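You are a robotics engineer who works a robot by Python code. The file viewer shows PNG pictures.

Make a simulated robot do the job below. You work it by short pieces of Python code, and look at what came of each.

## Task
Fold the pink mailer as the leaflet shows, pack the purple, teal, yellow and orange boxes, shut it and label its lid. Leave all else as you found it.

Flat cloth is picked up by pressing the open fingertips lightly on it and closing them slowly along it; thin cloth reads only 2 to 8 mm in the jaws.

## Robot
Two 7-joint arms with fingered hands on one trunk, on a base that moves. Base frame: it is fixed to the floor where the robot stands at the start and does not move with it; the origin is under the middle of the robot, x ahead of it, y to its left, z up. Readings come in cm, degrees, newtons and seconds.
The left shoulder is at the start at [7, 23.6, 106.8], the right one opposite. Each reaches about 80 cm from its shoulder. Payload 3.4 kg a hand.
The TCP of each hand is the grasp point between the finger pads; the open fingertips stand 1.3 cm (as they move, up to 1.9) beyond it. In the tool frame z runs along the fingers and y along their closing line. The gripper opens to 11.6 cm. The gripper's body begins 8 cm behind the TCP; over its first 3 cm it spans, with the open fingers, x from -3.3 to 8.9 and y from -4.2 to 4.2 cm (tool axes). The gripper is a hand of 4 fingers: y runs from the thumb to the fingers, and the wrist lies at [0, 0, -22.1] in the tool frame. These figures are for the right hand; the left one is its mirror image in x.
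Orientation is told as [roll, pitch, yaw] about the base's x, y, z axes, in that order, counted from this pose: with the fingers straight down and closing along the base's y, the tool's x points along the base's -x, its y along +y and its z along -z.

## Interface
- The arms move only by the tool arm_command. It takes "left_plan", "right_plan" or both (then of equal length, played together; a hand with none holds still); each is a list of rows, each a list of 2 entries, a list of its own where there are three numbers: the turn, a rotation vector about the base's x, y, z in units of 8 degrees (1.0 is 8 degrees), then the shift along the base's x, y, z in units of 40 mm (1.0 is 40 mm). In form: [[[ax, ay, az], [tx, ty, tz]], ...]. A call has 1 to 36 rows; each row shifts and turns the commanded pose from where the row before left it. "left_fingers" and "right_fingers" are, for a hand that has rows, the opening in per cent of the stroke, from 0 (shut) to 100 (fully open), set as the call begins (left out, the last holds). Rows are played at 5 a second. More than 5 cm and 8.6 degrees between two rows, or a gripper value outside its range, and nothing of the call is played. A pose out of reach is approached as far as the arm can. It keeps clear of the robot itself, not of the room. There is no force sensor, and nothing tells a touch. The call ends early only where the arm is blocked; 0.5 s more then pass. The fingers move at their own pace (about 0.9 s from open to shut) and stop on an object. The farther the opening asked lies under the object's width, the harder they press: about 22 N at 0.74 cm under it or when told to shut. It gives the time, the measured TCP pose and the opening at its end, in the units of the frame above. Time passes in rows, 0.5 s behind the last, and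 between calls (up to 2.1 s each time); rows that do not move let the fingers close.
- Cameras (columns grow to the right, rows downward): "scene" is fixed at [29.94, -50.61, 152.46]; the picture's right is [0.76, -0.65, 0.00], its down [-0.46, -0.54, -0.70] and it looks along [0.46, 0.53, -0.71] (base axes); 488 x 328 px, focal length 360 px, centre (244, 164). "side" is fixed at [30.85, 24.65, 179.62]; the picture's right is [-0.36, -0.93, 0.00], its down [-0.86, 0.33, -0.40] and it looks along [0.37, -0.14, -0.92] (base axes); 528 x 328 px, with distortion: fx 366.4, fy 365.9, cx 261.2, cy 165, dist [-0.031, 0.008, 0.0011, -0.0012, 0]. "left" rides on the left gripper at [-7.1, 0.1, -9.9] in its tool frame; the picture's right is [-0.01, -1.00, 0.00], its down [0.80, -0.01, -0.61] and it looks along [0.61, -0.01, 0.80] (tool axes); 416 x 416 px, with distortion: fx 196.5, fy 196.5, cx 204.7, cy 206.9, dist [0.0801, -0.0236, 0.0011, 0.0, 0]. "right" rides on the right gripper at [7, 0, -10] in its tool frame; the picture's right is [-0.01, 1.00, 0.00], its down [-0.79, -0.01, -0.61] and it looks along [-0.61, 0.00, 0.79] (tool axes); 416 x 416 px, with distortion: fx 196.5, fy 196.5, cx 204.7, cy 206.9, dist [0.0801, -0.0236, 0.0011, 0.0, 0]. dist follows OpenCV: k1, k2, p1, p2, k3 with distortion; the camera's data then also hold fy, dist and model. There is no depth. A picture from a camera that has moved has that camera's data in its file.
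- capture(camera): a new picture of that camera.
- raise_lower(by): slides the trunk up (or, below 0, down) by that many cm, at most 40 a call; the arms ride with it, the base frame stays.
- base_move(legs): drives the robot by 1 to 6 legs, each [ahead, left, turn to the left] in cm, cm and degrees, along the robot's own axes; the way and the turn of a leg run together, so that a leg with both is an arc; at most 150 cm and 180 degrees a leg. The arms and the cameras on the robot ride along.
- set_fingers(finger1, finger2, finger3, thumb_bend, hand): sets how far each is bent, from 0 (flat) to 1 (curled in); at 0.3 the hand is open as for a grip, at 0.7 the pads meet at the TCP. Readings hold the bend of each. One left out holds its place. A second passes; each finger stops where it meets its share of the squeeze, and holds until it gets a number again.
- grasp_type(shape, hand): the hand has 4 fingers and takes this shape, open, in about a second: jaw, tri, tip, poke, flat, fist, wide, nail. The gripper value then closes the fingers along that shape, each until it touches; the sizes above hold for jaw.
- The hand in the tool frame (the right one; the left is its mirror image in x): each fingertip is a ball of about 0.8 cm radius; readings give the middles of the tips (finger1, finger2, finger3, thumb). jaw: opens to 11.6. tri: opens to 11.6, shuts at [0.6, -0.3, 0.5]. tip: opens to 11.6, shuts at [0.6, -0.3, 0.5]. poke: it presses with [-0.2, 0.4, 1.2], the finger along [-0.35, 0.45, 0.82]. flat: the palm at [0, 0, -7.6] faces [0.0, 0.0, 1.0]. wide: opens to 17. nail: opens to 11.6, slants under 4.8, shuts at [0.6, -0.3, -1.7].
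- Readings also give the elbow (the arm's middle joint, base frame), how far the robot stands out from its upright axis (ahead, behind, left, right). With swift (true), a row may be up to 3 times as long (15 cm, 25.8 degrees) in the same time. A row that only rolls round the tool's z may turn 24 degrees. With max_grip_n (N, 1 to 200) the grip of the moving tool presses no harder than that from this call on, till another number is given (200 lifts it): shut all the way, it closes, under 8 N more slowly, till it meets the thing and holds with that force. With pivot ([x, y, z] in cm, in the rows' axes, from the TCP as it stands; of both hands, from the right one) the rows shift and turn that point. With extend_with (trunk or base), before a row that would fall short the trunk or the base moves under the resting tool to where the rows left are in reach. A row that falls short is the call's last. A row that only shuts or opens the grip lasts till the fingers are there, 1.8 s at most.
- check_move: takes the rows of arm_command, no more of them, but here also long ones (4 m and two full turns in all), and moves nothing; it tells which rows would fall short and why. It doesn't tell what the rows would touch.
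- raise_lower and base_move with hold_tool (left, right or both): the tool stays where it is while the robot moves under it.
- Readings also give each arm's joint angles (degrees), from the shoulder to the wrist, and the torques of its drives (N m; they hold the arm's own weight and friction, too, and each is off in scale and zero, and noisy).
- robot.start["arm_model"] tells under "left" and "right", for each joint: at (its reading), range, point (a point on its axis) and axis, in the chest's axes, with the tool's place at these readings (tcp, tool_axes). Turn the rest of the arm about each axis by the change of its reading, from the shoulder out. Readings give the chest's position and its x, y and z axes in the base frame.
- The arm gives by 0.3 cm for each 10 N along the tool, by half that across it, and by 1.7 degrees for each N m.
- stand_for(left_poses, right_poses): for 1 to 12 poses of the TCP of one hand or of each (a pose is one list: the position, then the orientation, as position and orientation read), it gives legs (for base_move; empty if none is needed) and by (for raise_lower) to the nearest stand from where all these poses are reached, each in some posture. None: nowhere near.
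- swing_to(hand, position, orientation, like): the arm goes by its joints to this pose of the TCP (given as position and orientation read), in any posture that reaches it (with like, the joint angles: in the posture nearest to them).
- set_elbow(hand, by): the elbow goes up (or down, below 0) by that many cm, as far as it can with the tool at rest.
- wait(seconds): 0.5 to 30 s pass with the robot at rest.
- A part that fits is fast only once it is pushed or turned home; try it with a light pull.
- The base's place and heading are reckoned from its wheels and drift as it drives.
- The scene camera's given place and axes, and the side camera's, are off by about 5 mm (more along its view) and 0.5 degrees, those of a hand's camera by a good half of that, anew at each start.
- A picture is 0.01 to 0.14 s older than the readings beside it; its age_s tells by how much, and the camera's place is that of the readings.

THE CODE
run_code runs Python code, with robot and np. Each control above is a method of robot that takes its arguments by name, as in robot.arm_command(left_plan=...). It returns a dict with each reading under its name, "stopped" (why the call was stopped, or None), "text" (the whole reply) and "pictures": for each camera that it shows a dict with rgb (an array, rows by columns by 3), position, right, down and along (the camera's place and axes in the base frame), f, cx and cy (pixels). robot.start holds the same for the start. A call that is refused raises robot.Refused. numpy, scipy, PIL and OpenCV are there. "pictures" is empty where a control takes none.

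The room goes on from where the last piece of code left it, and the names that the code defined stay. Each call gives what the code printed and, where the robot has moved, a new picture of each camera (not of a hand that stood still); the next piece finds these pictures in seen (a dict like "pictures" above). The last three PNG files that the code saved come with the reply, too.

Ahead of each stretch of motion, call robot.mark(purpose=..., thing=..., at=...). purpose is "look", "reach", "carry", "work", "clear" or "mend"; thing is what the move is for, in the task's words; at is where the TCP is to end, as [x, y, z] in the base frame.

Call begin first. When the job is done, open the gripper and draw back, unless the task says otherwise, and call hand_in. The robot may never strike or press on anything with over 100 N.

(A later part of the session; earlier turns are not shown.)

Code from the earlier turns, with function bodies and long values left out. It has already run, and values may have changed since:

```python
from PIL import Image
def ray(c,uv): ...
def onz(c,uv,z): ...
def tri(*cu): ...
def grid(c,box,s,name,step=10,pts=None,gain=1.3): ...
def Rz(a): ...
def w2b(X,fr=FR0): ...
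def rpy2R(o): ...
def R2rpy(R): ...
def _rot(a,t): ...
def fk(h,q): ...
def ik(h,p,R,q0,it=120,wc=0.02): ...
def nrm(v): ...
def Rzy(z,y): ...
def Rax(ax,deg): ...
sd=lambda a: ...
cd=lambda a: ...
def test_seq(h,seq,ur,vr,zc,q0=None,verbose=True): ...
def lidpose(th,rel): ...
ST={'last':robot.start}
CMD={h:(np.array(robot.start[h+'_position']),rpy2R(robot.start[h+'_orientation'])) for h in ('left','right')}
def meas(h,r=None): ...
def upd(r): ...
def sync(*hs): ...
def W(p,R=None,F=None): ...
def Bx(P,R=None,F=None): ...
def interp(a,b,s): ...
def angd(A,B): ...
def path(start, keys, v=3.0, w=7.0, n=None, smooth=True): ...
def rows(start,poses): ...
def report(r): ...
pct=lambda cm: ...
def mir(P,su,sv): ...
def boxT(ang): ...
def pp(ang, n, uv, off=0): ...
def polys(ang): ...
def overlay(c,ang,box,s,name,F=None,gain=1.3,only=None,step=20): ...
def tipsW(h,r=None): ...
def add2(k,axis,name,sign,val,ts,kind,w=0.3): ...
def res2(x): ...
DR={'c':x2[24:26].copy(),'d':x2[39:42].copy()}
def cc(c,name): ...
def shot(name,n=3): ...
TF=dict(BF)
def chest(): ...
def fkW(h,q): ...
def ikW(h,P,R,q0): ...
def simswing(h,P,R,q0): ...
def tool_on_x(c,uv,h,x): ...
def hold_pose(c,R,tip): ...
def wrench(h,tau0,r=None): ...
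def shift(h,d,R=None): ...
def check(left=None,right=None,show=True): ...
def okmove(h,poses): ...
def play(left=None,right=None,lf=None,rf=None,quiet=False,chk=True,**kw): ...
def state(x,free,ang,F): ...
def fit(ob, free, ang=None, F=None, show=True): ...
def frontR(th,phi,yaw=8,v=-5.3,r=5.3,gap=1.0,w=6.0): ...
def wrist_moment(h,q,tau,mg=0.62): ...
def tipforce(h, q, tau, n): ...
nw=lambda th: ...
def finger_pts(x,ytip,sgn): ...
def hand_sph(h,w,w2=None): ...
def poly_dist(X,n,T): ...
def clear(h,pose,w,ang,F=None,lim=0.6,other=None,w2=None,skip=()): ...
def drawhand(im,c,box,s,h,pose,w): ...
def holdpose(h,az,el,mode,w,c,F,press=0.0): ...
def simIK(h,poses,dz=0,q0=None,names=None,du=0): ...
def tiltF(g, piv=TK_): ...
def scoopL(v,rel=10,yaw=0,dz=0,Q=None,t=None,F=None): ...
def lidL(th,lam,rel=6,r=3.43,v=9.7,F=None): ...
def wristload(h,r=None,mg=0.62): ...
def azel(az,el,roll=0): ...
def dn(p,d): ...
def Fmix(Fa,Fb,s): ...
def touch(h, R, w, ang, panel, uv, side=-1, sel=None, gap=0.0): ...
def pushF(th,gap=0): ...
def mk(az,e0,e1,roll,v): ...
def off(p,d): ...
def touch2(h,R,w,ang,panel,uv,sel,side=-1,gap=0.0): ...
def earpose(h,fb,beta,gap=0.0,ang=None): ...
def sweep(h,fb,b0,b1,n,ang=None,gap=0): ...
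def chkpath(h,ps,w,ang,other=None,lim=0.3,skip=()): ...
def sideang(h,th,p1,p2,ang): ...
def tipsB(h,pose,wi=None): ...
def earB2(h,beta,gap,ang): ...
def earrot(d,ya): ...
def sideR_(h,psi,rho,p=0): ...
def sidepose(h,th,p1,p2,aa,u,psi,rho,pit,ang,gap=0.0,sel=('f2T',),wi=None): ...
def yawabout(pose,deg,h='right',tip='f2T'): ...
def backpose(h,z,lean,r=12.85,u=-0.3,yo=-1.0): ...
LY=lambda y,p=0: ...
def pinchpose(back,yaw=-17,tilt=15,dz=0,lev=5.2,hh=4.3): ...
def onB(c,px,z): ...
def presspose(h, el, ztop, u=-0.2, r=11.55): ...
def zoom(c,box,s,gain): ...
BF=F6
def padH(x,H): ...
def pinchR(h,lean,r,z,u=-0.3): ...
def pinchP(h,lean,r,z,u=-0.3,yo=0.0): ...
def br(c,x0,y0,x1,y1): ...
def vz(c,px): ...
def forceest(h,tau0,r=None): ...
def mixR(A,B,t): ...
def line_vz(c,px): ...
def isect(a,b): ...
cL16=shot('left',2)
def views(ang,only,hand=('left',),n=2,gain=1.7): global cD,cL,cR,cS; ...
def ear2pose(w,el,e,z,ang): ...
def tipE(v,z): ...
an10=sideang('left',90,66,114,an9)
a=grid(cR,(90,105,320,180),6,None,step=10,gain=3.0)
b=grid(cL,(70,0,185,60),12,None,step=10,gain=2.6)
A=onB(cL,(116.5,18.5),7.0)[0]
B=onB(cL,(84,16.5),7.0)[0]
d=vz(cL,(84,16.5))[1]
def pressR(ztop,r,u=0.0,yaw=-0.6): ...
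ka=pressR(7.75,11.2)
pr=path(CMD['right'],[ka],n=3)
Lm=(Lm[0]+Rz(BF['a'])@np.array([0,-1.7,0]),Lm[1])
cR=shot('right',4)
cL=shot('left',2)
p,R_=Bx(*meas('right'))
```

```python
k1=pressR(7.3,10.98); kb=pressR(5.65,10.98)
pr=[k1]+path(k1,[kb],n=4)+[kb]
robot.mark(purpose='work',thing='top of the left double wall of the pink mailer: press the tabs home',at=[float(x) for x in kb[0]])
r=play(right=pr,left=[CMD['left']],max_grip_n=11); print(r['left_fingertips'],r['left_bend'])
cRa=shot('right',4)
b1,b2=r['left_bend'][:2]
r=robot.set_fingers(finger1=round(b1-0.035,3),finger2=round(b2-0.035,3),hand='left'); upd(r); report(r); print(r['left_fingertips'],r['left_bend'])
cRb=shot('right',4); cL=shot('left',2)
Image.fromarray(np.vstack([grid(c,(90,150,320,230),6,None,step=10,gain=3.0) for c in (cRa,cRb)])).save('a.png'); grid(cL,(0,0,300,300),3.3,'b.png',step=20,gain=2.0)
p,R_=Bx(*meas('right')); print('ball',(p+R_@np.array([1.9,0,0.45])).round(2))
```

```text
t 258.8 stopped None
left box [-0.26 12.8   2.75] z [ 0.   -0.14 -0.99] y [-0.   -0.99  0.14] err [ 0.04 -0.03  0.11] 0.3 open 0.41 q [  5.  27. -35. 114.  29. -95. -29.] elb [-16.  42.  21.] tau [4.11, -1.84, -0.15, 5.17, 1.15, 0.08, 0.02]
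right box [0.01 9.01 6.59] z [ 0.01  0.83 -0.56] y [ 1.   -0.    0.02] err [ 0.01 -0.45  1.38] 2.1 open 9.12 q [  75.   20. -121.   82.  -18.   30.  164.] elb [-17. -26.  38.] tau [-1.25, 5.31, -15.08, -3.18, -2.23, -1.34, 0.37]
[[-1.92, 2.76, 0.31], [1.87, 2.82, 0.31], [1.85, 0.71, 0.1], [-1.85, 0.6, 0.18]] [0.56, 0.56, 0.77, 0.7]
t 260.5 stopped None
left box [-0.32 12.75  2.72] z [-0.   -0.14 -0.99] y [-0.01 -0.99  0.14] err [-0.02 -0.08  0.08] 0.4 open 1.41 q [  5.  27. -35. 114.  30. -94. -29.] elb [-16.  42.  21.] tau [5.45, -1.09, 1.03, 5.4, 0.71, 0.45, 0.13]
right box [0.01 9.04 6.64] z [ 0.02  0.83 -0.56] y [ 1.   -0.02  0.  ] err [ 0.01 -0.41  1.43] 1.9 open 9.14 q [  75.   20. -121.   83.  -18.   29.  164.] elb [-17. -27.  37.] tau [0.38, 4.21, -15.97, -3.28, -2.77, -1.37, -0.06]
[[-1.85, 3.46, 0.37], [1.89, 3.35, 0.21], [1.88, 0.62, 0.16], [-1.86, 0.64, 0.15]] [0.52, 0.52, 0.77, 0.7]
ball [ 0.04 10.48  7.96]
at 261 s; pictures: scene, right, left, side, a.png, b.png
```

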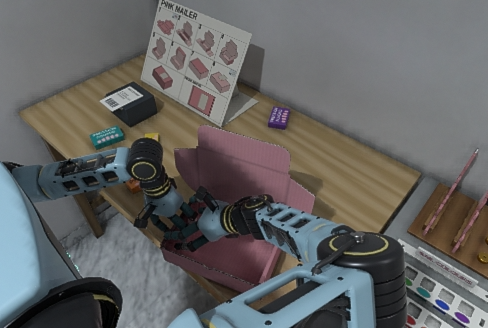

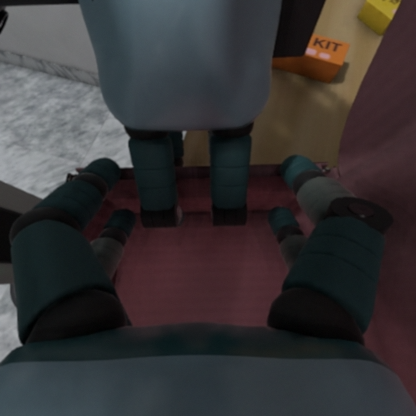

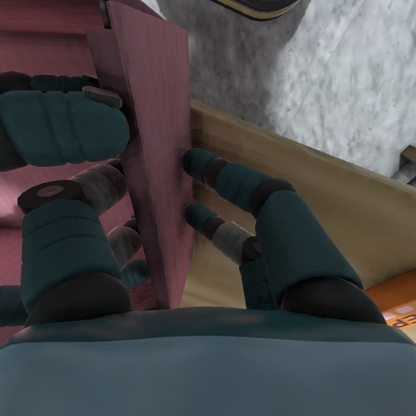

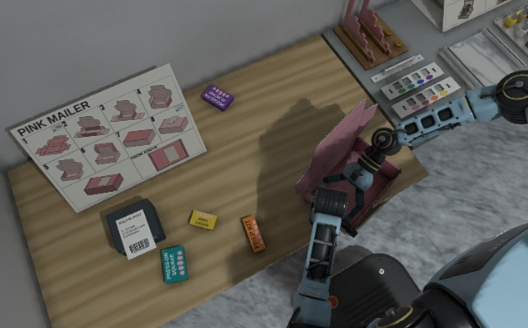

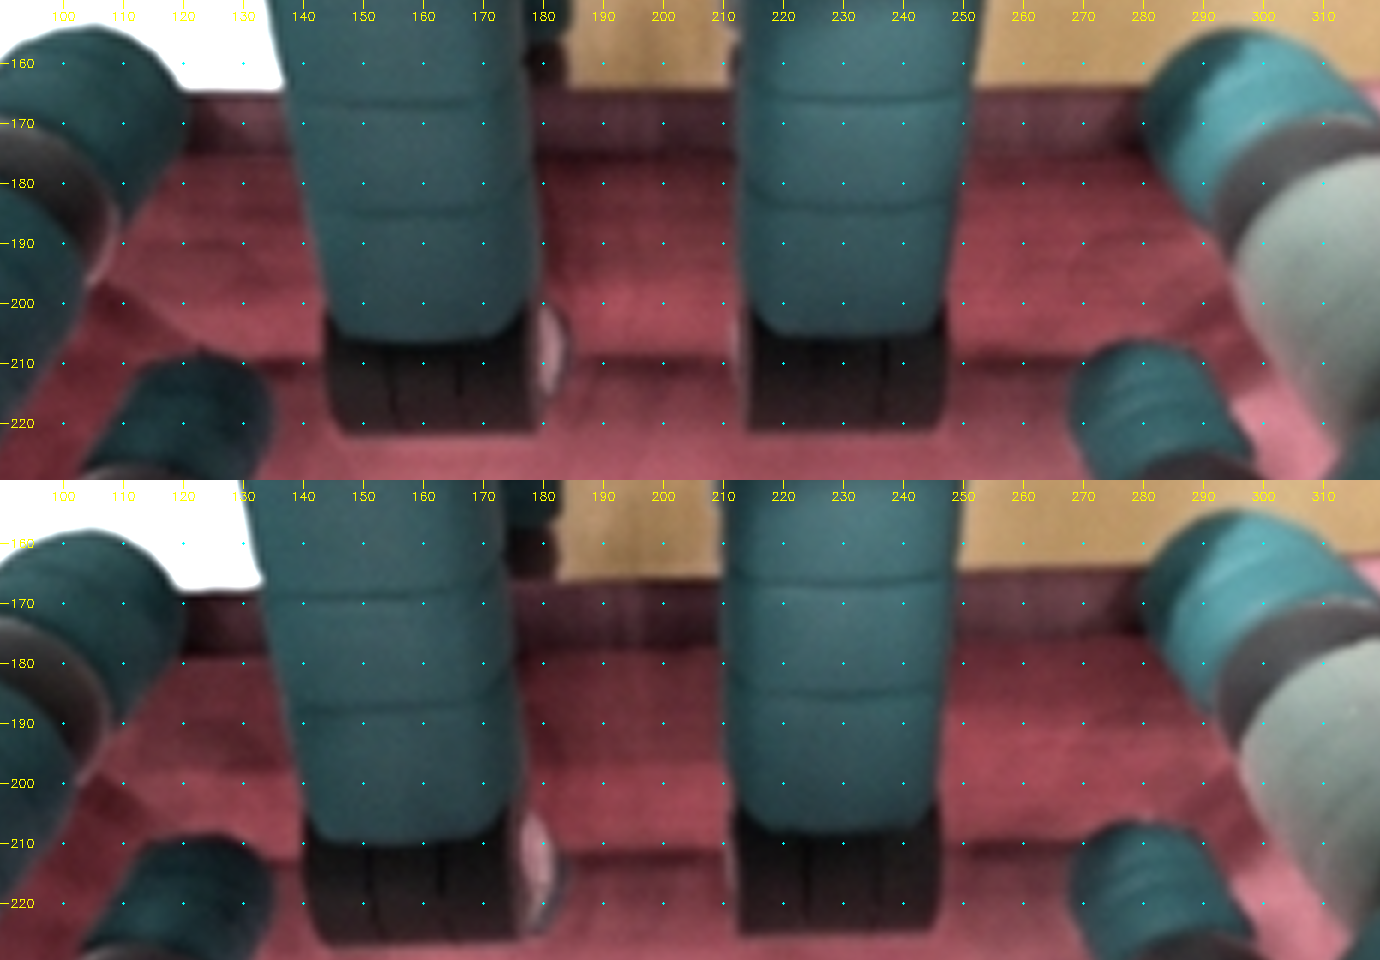

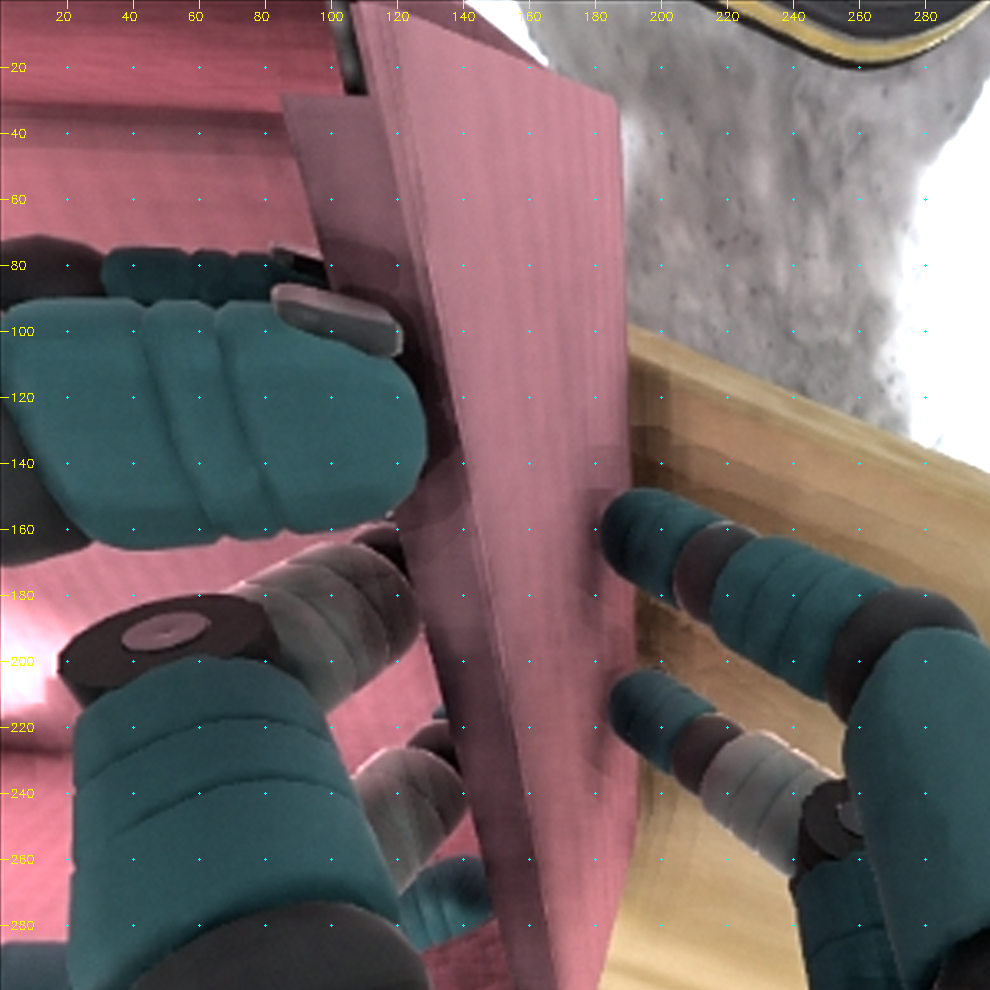

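```python
kup=(CMD['right'][0]+Rz(BF['a'])@np.array([0,-3.2,4.2]),CMD['right'][1])
pr=path(CMD['right'],[(CMD['right'][0]+np.array([0,0,1.9]),CMD['right'][1],1.2),kup],n=4)
robot.mark(purpose='clear',thing='top of the left double wall of the pink mailer',at=[float(x) for x in kup[0]])
r=play(right=pr,max_grip_n=200); print(r['left_fingertips'])
cRc=shot('right',6); cLc=shot('left',3)
grid(cRc,(90,115,320,215),6,'a.png',step=10,gain=3.0); grid(cLc,(0,0,300,300),3.3,'b.png',step=20,gain=2.0)
```

```text
t 261.9 stopped None
left box [-0.15 12.59  2.63] z [-0.   -0.14 -0.99] y [-0.01 -0.99  0.14] err [ 0.15 -0.24 -0.01] 0.5 open 1.4 q [  5.  27. -35. 115.  30. -95. -29.] elb [-16.  42.  21.] tau [6.34, -0.22, 1.78, 5.06, 0.14, 0.2, 0.13]
right box [0.06 5.73 9.29] z [ 0.01  0.81 -0.59] y [ 1.   -0.02 -0.01] err [ 0.06 -0.53 -0.12] 0.5 open 9.11 q [  83.   25. -124.   90.  -18.   31.  167.] elb [-18. -29.  41.] tau [17.07, -0.74, 8.01, 0.52, 0.34, 0.2, 0.0]
[[-1.85, 3.46, 0.37], [1.89, 3.35, 0.21], [1.89, 0.75, 0.14], [-1.86, 0.64, 0.15]]
at 262 s; pictures: scene, right, side, a.png, b.png
```

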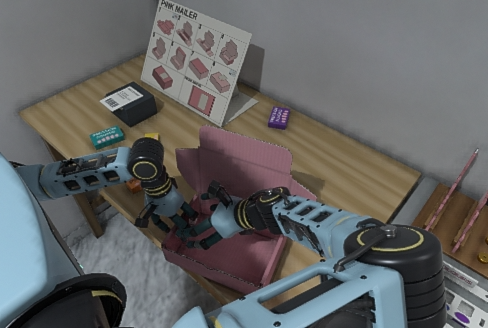

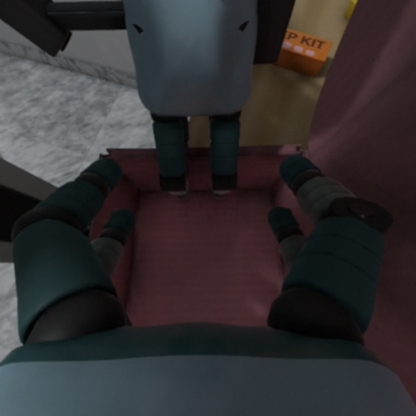

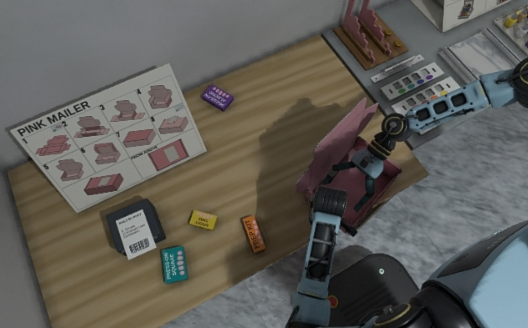

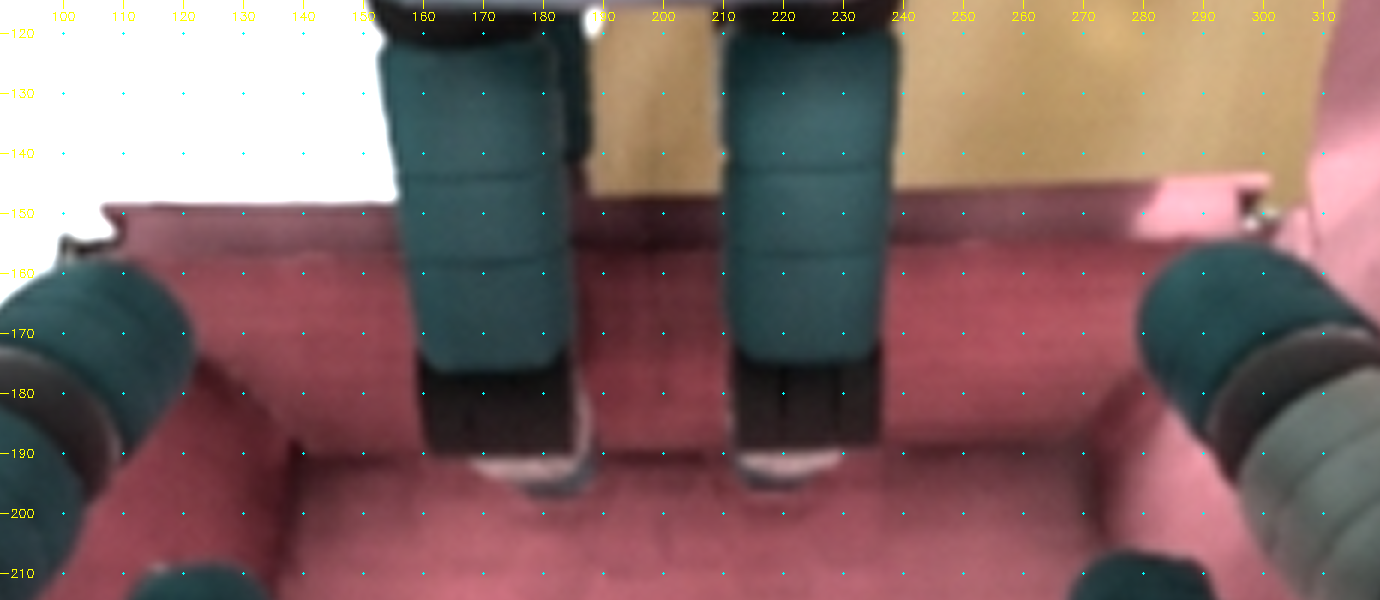

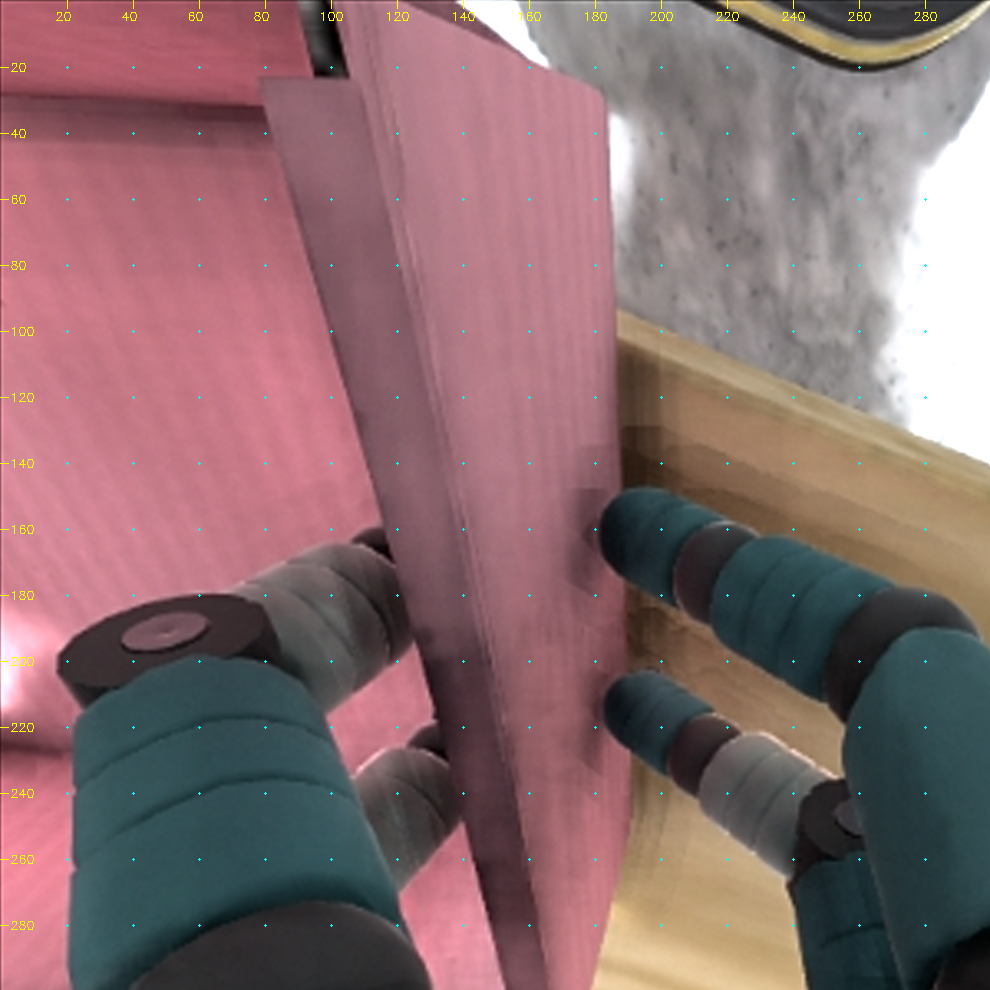

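```python
cS=shot('scene',12); cD=shot('side',12)
grid(cD,(95,185,275,295),8,'a.png',step=10,gain=1.4); grid(cS,(85,70,185,200),9,'b.png',step=10,gain=1.4)
Image.fromarray(np.hstack([grid(cD,(192,75,242,120),14,None,step=10,gain=1.5),grid(cS,(255,95,305,140),14,None,step=10,gain=1.5)])).save('c.png')
```

```text
at 262 s; pictures: a.png, b.png, c.png
```

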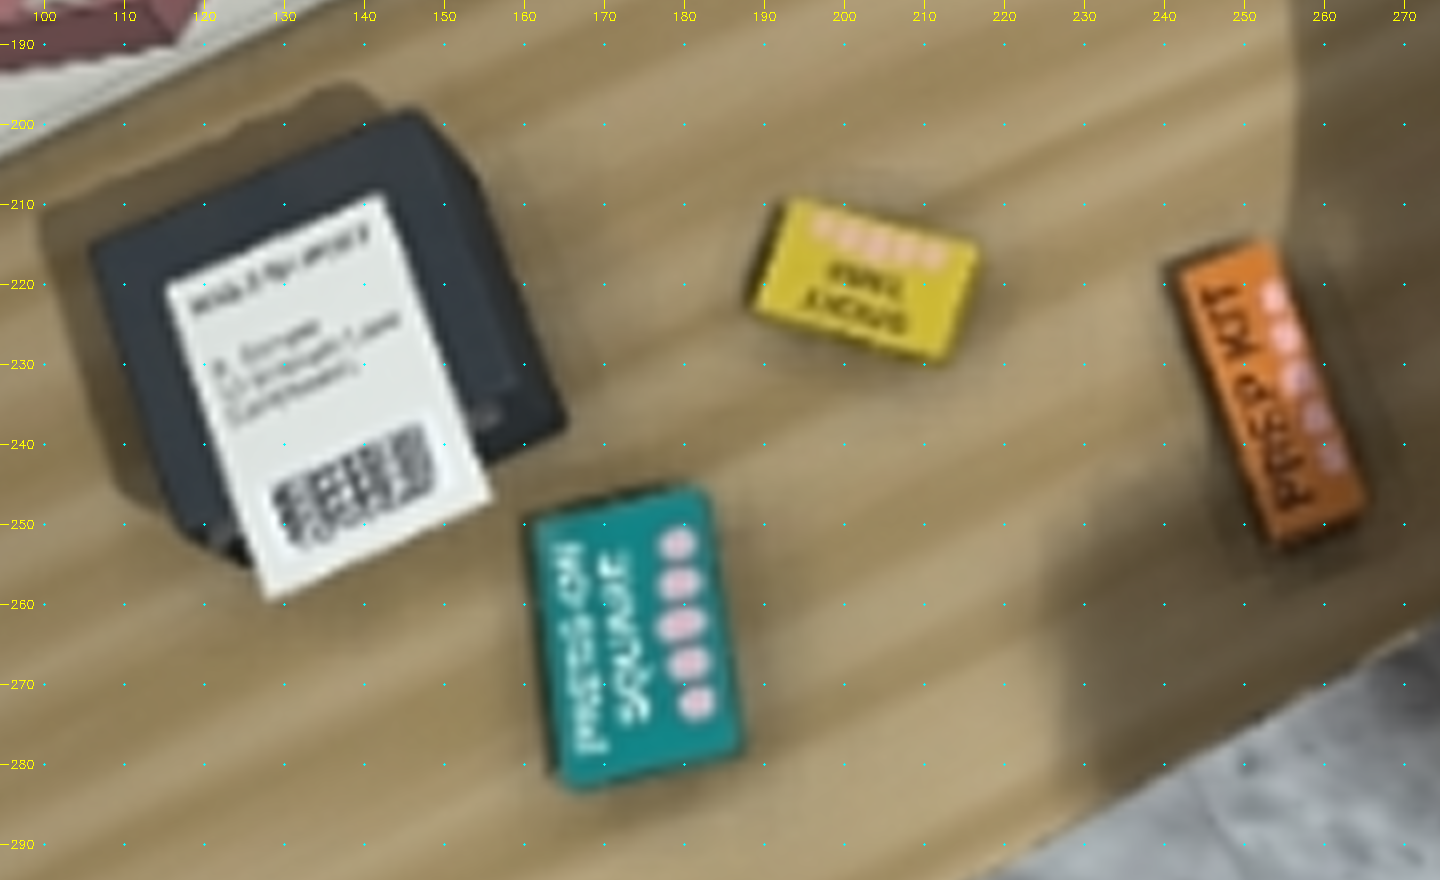

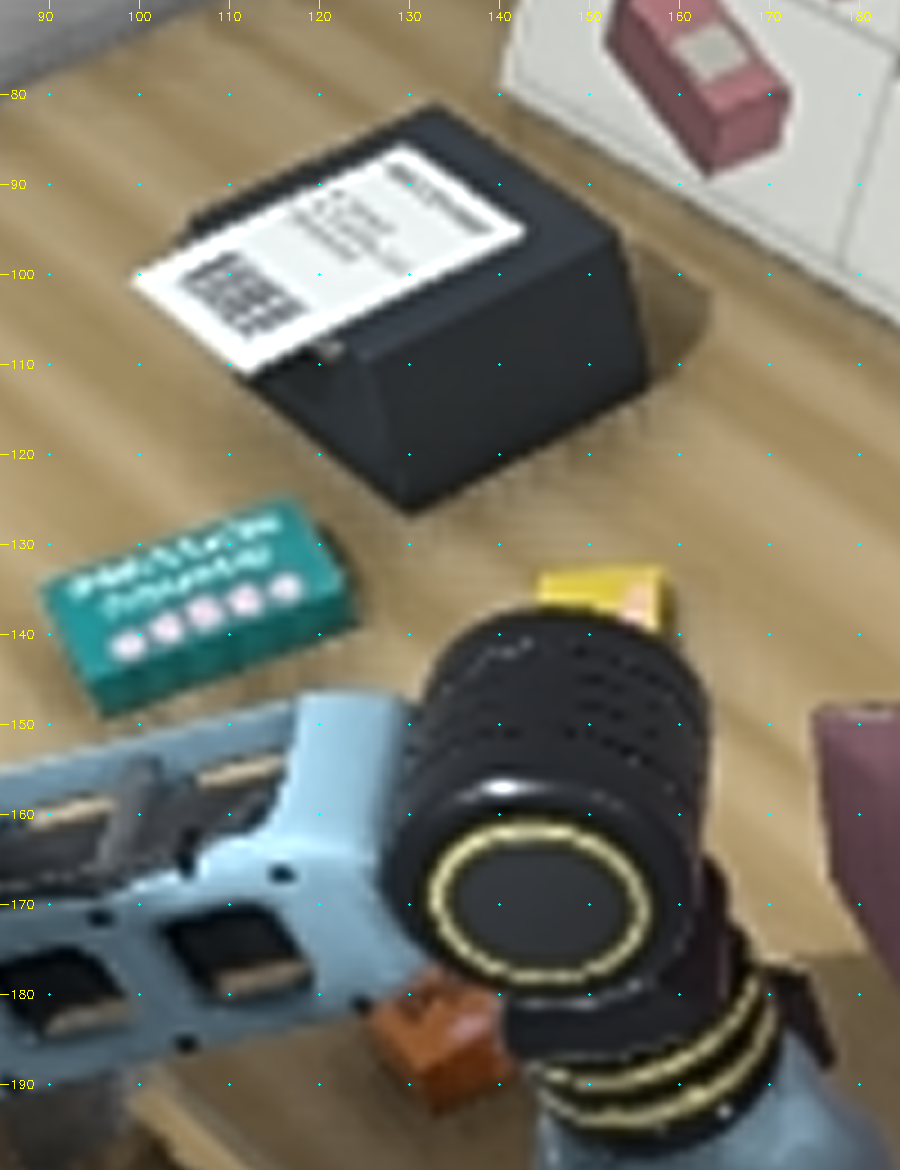

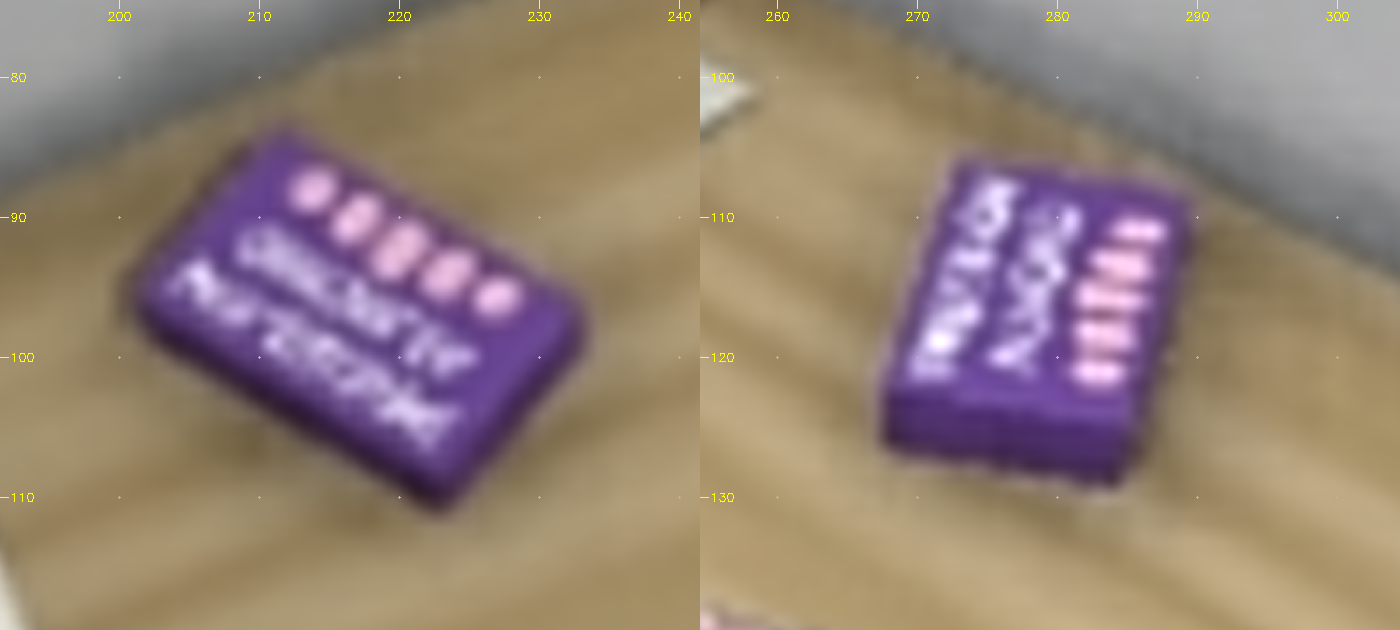

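```python
T_=lambda P:Bx(P,F=TF)
def triT(*cu):
    X,e=tri(*cu); return T_(X).round(2),e
def onT(c,px,z): return T_(onz(c,np.array(px,float).reshape(-1,2),TF['o'][2]+z))
print('purple'); 
for d,s in [((211.3,83.0),(272.7,105.6)),((233.7,96.3),(267.5,122.2)),((222.7,109.0),(285.3,124.4)),((200.2,95.2),(289.8,108.3))]: print(triT((cD,d),(cS,s)))
for d,s in [((211.3,83.0),(289.8,108.3)),((233.7,96.3),(285.3,124.4)),((222.7,109.0),(267.5,122.2)),((200.2,95.2),(272.7,105.6))]: print(triT((cD,d),(cS,s)))
print('teal')
for d,s in [((160.5,249.5),(116.5,124.5)),((182.5,244.7),(123,134.5)),((187.7,278.7),(95,145)),((164.8,284),(88.8,134.8))]: print(triT((cD,d),(cS,s)))
print('label')
for d,s in [((115,220),(129.3,85.3)),((142.2,208.3),(143.2,95)),((156,247),(111.5,111.3)),((127.7,259.8),(98.8,100.7))]: print(triT((cD,d),(cS,s)))
print('printer')
for d,s in [((105.3,215),(132.7,80.8)),((146.5,197.7),(153,95.5)),((159.5,233.5),(125.3,109.2)),((165.7,238),(130,127))]: print(triT((cD,d),(cS,s)))
print('yellow',triT((cD,(193.2,209.2)),(cS,(158.2,132.6))),triT((cD,(188.4,223.3)),(cS,(144.5,133.2))))
print(onT(cD,[(193.2,209.2),(217.2,215.3),(212.7,230),(188.4,223.3)],1.7).round(2))
print('orange',triT((cD,(265.5,248.3)),(cS,(132.7,188.3))),triT((cD,(254,253.2)),(cS,(125.7,182.3))))
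print(onT(cD,[(241.3,217.8),(253,213.9),(265.5,248.3),(254,253.2)],2.0).round(2))
grid(cL16,(150,60,416,330),4,'a.png',step=20,gain=1.8)
```

```text
purple
(array([44.21, 21.98,  6.53]), [1.81, 1.81])
(array([36.42, 17.94,  6.5 ]), [1.71, 1.71])
(array([43.97, 19.47, -3.07]), [2.12, 2.12])
(array([52.93, 23.91, -3.52]), [1.91, 1.91])
(array([49.78, 20.27,  1.65]), [0.07, 0.07])
(array([41.36, 16.06,  2.02]), [0.11, 0.11])
(array([38.94, 21.34,  1.54]), [0.09, 0.09])
(array([47.21, 25.59,  1.54]), [0.04, 0.04])
teal
(array([ 6.1 , 56.61,  1.61]), [0.08, 0.08])
(array([ 4.38, 50.67,  1.91]), [0.03, 0.03])
(array([-4.3 , 53.08,  1.79]), [0.29, 0.29])
(array([-2.66, 59.12,  1.34]), [0.17, 0.17])
label
(array([17.62, 63.51,  7.53]), [0.03, 0.03])
(array([17.34, 55.85,  7.31]), [0.03, 0.03])
(array([ 5.77, 56.57,  7.02]), [0.0, 0.0])
(array([ 6.24, 64.32,  6.98]), [0.04, 0.04])
printer
(array([20.36, 65.47,  7.12]), [0.06, 0.06])
(array([19.69, 53.76,  6.94]), [0.08, 0.08])
(array([ 8.96, 54.34,  6.95]), [0.27, 0.27])
(array([ 9.03, 54.28, -0.05]), [0.04, 0.04])
yellow (array([12.51, 43.84,  1.35]), [0.01, 0.01]) (array([ 9.39, 46.76,  1.39]), [0.04, 0.04])
[[12.4  43.83  1.7 ]
 [ 7.45 38.53  1.7 ]
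 [ 4.2  41.52  1.7 ]
 [ 9.25 46.75  1.7 ]]
orange (array([-7.09, 30.83,  1.61]), [0.32, 0.32]) (array([-6.82, 34.27,  1.31]), [0.2, 0.2])
[[ 3.41 32.83  2.  ]
 [ 2.83 29.36  2.  ]
 [-7.47 30.94  2.  ]
 [-7.13 34.36  2.  ]]
at 262 s; pictures: a.png
```

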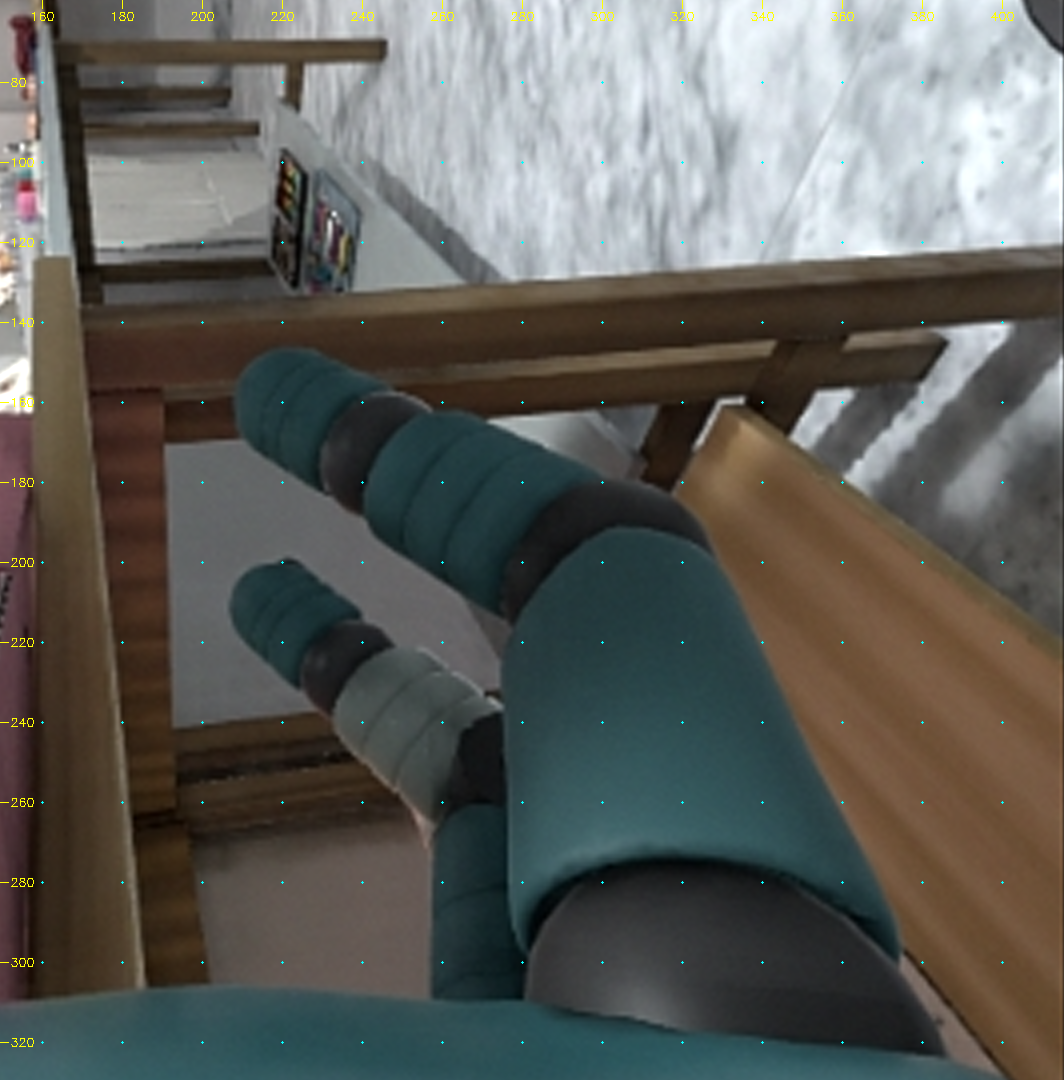

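```python
o=T_(cL16['position']); 
for nm,px in [('shelf corner',(334,162)),('leg front top',(172,136)),('leg rear top',(172,156)),('leg front low',(410,121)),('table corner',(158,124))]:
    d=Rz(TF['a']).T@ray(cL16,np.array([px],float))[0]
    print(nm,[(o+d*(vv-o[1])/d[1]).round(1).tolist() for vv in (-17,-19,-21,-25)])
print('base now',T_(np.r_[ST['last']['robot x, y, heading'][:2],76.07]).round(1),ST['last']['robot x, y, heading'][2]-TF['a'],ST['last']['stands out'])
grid(cD,(290,230,470,328),7,'a.png',step=10,gain=2.0)
for z in (-76+25,-76+35): print(z,onT(cD,[(380,253),(340,268),(312,285),(400,258),(420,285)],z).round(1).tolist())
print(DR)
```

```text
shelf corner [[-1.2, -17.0, -48.1], [0.1, -19.0, -50.1], [1.4, -21.0, -52.2], [4.0, -25.0, -56.3]]
leg front top [[-11.6, -17.0, -3.1], [-10.7, -19.0, -3.2], [-9.9, -21.0, -3.2], [-8.2, -25.0, -3.2]]
leg rear top [[-6.7, -17.0, -2.7], [-5.7, -19.0, -2.7], [-4.6, -21.0, -2.7], [-2.5, -25.0, -2.7]]
leg front low [[-11.4, -17.0, -63.4], [-10.5, -19.0, -66.2], [-9.7, -21.0, -68.9], [-8.0, -25.0, -74.4]]
table corner [[-14.2, -17.0, -0.5], [-13.5, -19.0, -0.4], [-12.8, -21.0, -0.3], [-11.4, -25.0, -0.1]]
base now [-43.8   0.2  -0. ] 0.4891214531489565 [48.2, 26.3, 41.7, 40.6]
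-51 [[-23.8, -15.6, -51.0], [-20.8, 2.5, -51.0], [-21.0, 16.2, -51.0], [-29.5, -21.8, -51.0], [-42.2, -22.4, -51.0]]
-41 [[-23.8, -11.9, -41.0], [-21.0, 5.0, -41.0], [-21.1, 17.8, -41.0], [-29.2, -17.7, -41.0], [-41.0, -18.3, -41.0]]
{'c': array([ 59.8 , -12.94]), 'd': array([ 0.44, -0.33, -0.2 ])}
at 262 s; pictures: a.png
```

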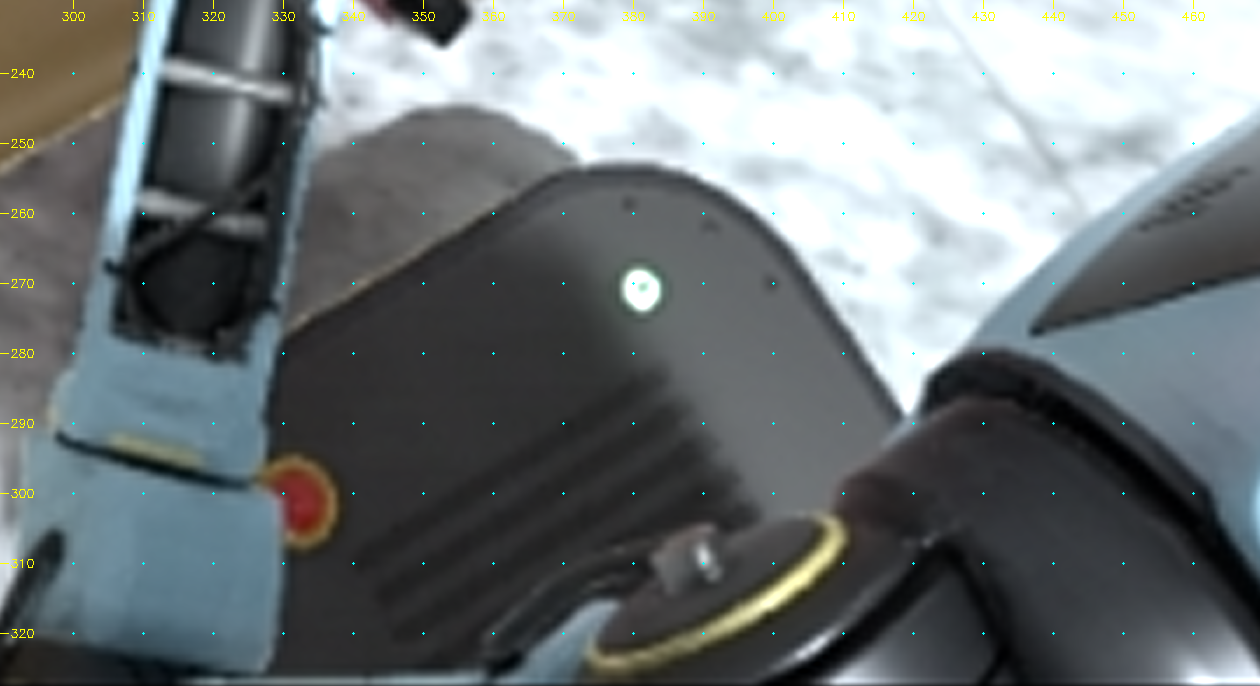

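```python
print('stand corners',onT(cD,[(333,32),(385,67),(410,48)],1).round(1).tolist())
print('card stand',onT(cD,[(412,8),(440,30),(525,0)],0).round(1).tolist())
print('cards',onT(cD,[(372,78),(385,100),(440,45),(480,75)],0).round(1).tolist())
grid(cD,(320,0,528,150),6,'a.png',step=20,gain=1.4)
def robotF():
    x,y,h=ST['last']['robot x, y, heading']; return {'o':np.array([x,y,TF['o'][2]]),'a':h}
RF=robotF(); RN={'o':W(np.array([8.77,-0.61,0]),F=RF),'a':RF['a']-8}
def toNow(ps): # a pose meant for the new stand, as the same robot-relative pose now
    p,R_=Bx(*ps,F=RN); return W(p,R_,F=RF)
for p_ in (42,48,54):
  for az in (12,27):
    R_=azel(az,p_,-90); tip=np.array([43.2,20.25,0.95]); P=tip-R_@np.array([1.9,0,0.5]); ps=toNow(W(P,R_,F=TF))
    for dz in (-18,-24):
        q,e,pts=ikW('left',ps[0]-[0,0,dz],ps[1],np.array([70,20,-20,30,20,-40,0.])); 
        print(p_,az,dz,'err',round(e,2),q.round(0),'elb',Bx(W(Bx(pts[3]+[0,0,dz],F=RF),F=RN),F=TF).round(0),'wr',Bx(W(Bx(pts[5]+[0,0,dz],F=RF),F=RN),F=TF).round(0))
print(robot.start['arm_model']['left']['range'])
```

```text
stand corners [[49.7, -28.8, 1.0], [27.7, -36.1, 1.0], [30.3, -49.3, 1.0]]
card stand [[46.2, -63.3, 0.0], [32.4, -65.6, 0.0], [28.7, -106.4, 0.0]]
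cards [[26.5, -30.0, 0.0], [17.0, -28.5, 0.0], [26.8, -60.9, 0.0], [9.5, -64.7, -0.0]]
42 12 -18 err 0.0 [ 51.   5.  -4.  54. -11. -59. 113.] elb [-2. 21. 13.] wr [28. 17. 18.]
42 12 -24 err 0.0 [ 55.   6.  -5.  58.  -9. -68. 111.] elb [-1. 21.  8.] wr [28. 17. 18.]
42 27 -18 err 0.0 [ 57.  -2.   0.  42. -31. -61. 131.] elb [-1. 18. 15.] wr [29. 13. 18.]
42 27 -24 err 0.0 [ 60.  -1.  -2.  48. -27. -69. 128.] elb [ 0. 18. 11.] wr [29. 13. 18.]
48 12 -18 err 0.0 [ 57.   5.  -5.  45.  -7. -63. 112.] elb [-0. 21. 15.] wr [30. 17. 19.]
48 12 -24 err 0.0 [ 61.   6.  -6.  49.  -6. -71. 110.] elb [ 1. 21. 11.] wr [30. 17. 19.]
48 27 -18 err 0.0 [ 65.  -1.   1.  32. -27. -62. 130.] elb [ 1. 18. 19.] wr [31. 14. 19.]
48 27 -24 err 0.0 [ 67.  -0.  -2.  38. -23. -71. 127.] elb [ 1. 18. 14.] wr [31. 14. 19.]
54 12 -18 err 0.0 [ 67.   5.  -6.  30.  -4. -63. 111.] elb [ 1. 21. 20.] wr [32. 18. 20.]
54 12 -24 err 0.0 [ 70.   6.  -7.  35.  -3. -71. 109.] elb [ 2. 21. 15.] wr [32. 18. 20.]
54 27 -18 err 0.38 [ 77.  -0.  10.  11. -32. -58. 130.] elb [ 2. 19. 24.] wr [32. 15. 20.]
54 27 -24 err 0.04 [ 83.   1.  -0.  11. -21. -65. 128.] elb [ 2. 19. 21.] wr [33. 15. 20.]
[[-66.0, 170.0], [-23.0, 147.0], [-147.0, 147.0], [2.0, 144.0], [-164.0, 164.0], [-115.0, 115.0], [-172.0, 172.0]]
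at 262 s; pictures: a.png
```

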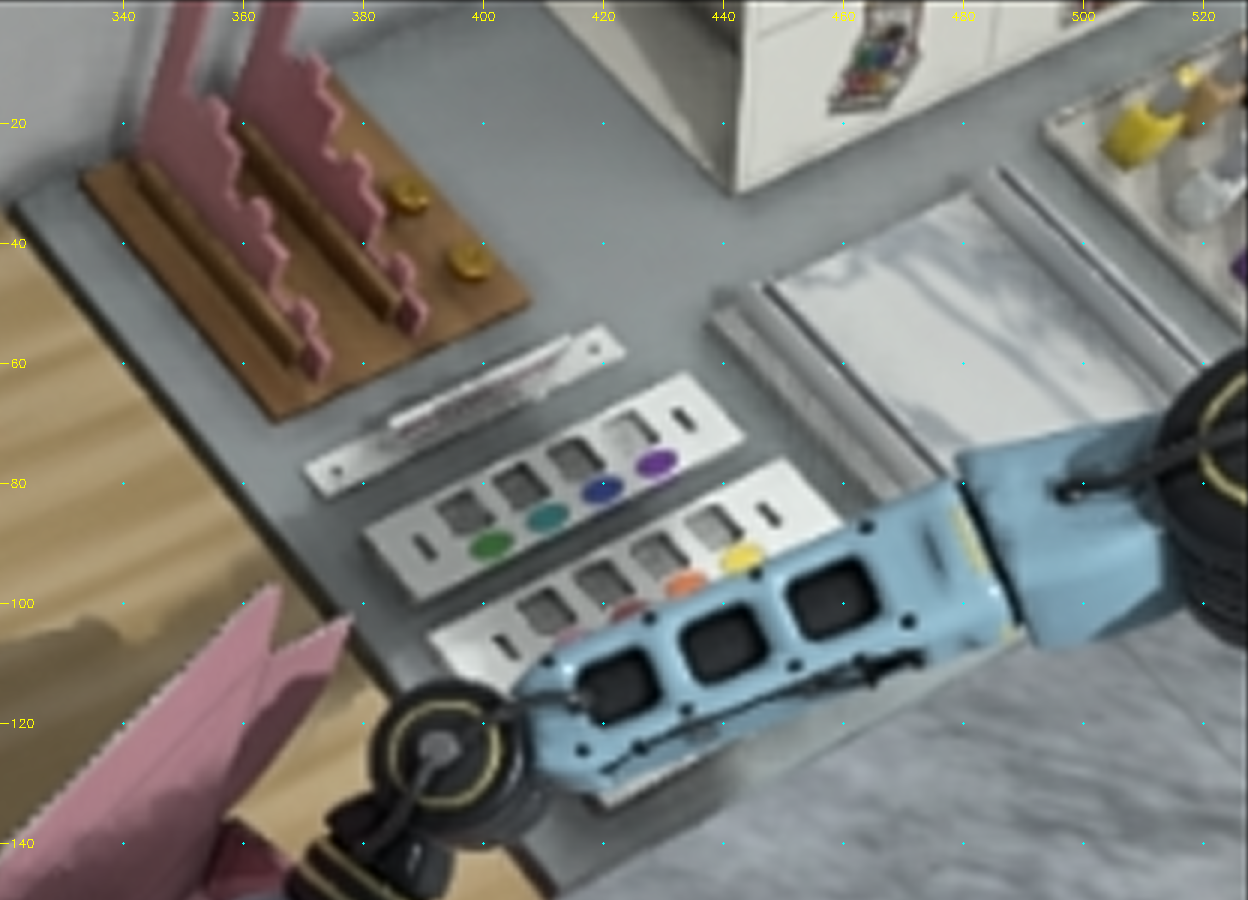

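```python
ob=[(cRc,'sideL',((-7.8,18.95,-0.1),(7.8,18.95,-0.1)),[(112,148.6),(200,147.3),(295,143.6)]),(cLc,'base',((-7.6,0,0.1),(-7.6,11,0.1)),[(5,28),(75,31.5)]),
    (cLc,'sideL',((-7.8,11.92,-0.1),(7.8,11.92,-0.1)),[(183,35),(187,100),(189,200)])]
an11=dict(an10); an11.update(spineL=90,innerL=90)
a_,F_=fit(ob,['du','dv','yaw'],ang=an11); BF['o']=F_['o'].copy(); BF['a']=float(F_['a']); print(Bx(BF['o'],F=RF).round(1),BF['a']-RF['a'])
Rh=W(np.array([56.5,-16.0,26.0]),azel(90,15,90),F=RF); s0=CMD['right']
kk=[(W(np.array([0.0,-4.0,15.5])),mixR(s0[1],Rh[1],0.35)),(W(np.array([1.5,-16.5,24.5])),mixR(s0[1],Rh[1],0.8)),Rh]
pr=path(s0,kk,v=3.8,w=7.9); print(len(pr),okmove('right',pr),Bx(Rh[0]).round(1)); chkpath('right',pr,6.0,an11,lim=1.2,other=(Lm,0.9)); simIK('right',kk)
```

```text
{'du': (0.02, 0.11), 'dv': (-0.78, 0.07), 'yaw': (0.89, 0.66)} res [-3.9 -2.4 -0.8 -1.   0.8  0.5  0.4  4. ]
[40.5 -0.9  0. ] 19.081822861221767
10 ok [ 10.2 -19.5  26. ]
right 0 err 0.0 0.0 q [  92.   43. -129.   95.   -5.   42.  154.] elb [-15. -40.  45.] wr [  2. -23.  26.]
right 1 err 0.0 0.0 q [  93.   60. -120.   87.   -5.   62.  159.] elb [-21. -46.  45.] wr [  5. -36.  32.]
right 2 err 0.0 0.0 q [  88.   43. -117.   58.    6.   73.  158.] elb [-15. -40.  44.] wr [ 13. -37.  32.]
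at 262 s; pictures: scene, side
```

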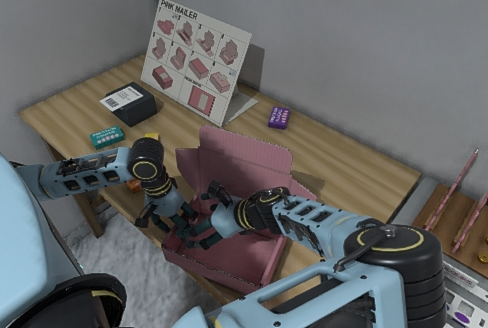

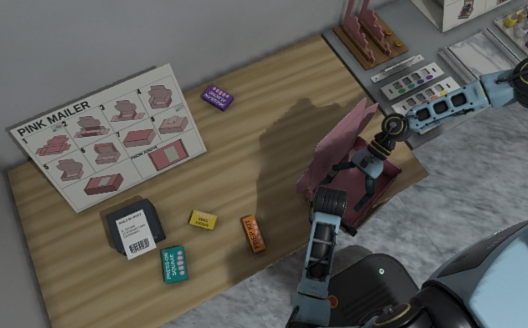

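```python
BT={'o':W(np.array([47,0,0.]),F=RF),'a':RF['a']}
pL,RL_=Bx(*CMD['left']); kLt=W(pL,RL_,F=BT)
pl=[CMD['left']]*4+path(CMD['left'],[kLt],n=7); print(okmove('left',pl),Bx(kLt[0],F=RF).round(1))
robot.mark(purpose='carry',thing='pink mailer: slide it square onto the table',at=[float(x) for x in kLt[0]])
r=play(left=pl,right=pr,lf=0,rf=pct(5.5),max_grip_n=200); print(r['left_fingertips'])
BF['o']=BT['o'].copy(); BF['a']=BT['a']
views(an11,['base','front','back','lid','tuck','dustL','dustR','sideL','sideR'],('right',),n=2)
```

```text
ok [46.9 13.6  2.6]
t 265.6 stopped None
left box [10.88 11.75  2.51] z [-0.05 -0.13 -0.99] y [-0.34 -0.93  0.14] err [ 0.08  0.12 -0.13] 0.3 open 0.65 q [ 26.  23. -37.  88.  40. -92. -57.] elb [-8. 38. 24.] tau [8.75, 1.03, 2.86, 5.49, 0.32, -0.07, 0.05]
right box [ 10.29 -19.9   26.14] z [ 0.32  0.91 -0.26] y [ 0.94 -0.33 -0.01] err [ 0.1  -0.41  0.14] 0.5 open 5.45 q [  85.   45. -111.   59.    0.   73.  161.] elb [-25. -34.  43.] tau [19.23, 0.08, 7.68, -0.26, 0.65, 0.23, 0.01]
[[-1.89, 2.15, 0.32], [1.89, 2.2, 0.36], [1.92, 0.28, 0.07], [-1.89, 0.25, 0.08]]
at 266 s; pictures: scene, right, left, side, a.png, c.png
```

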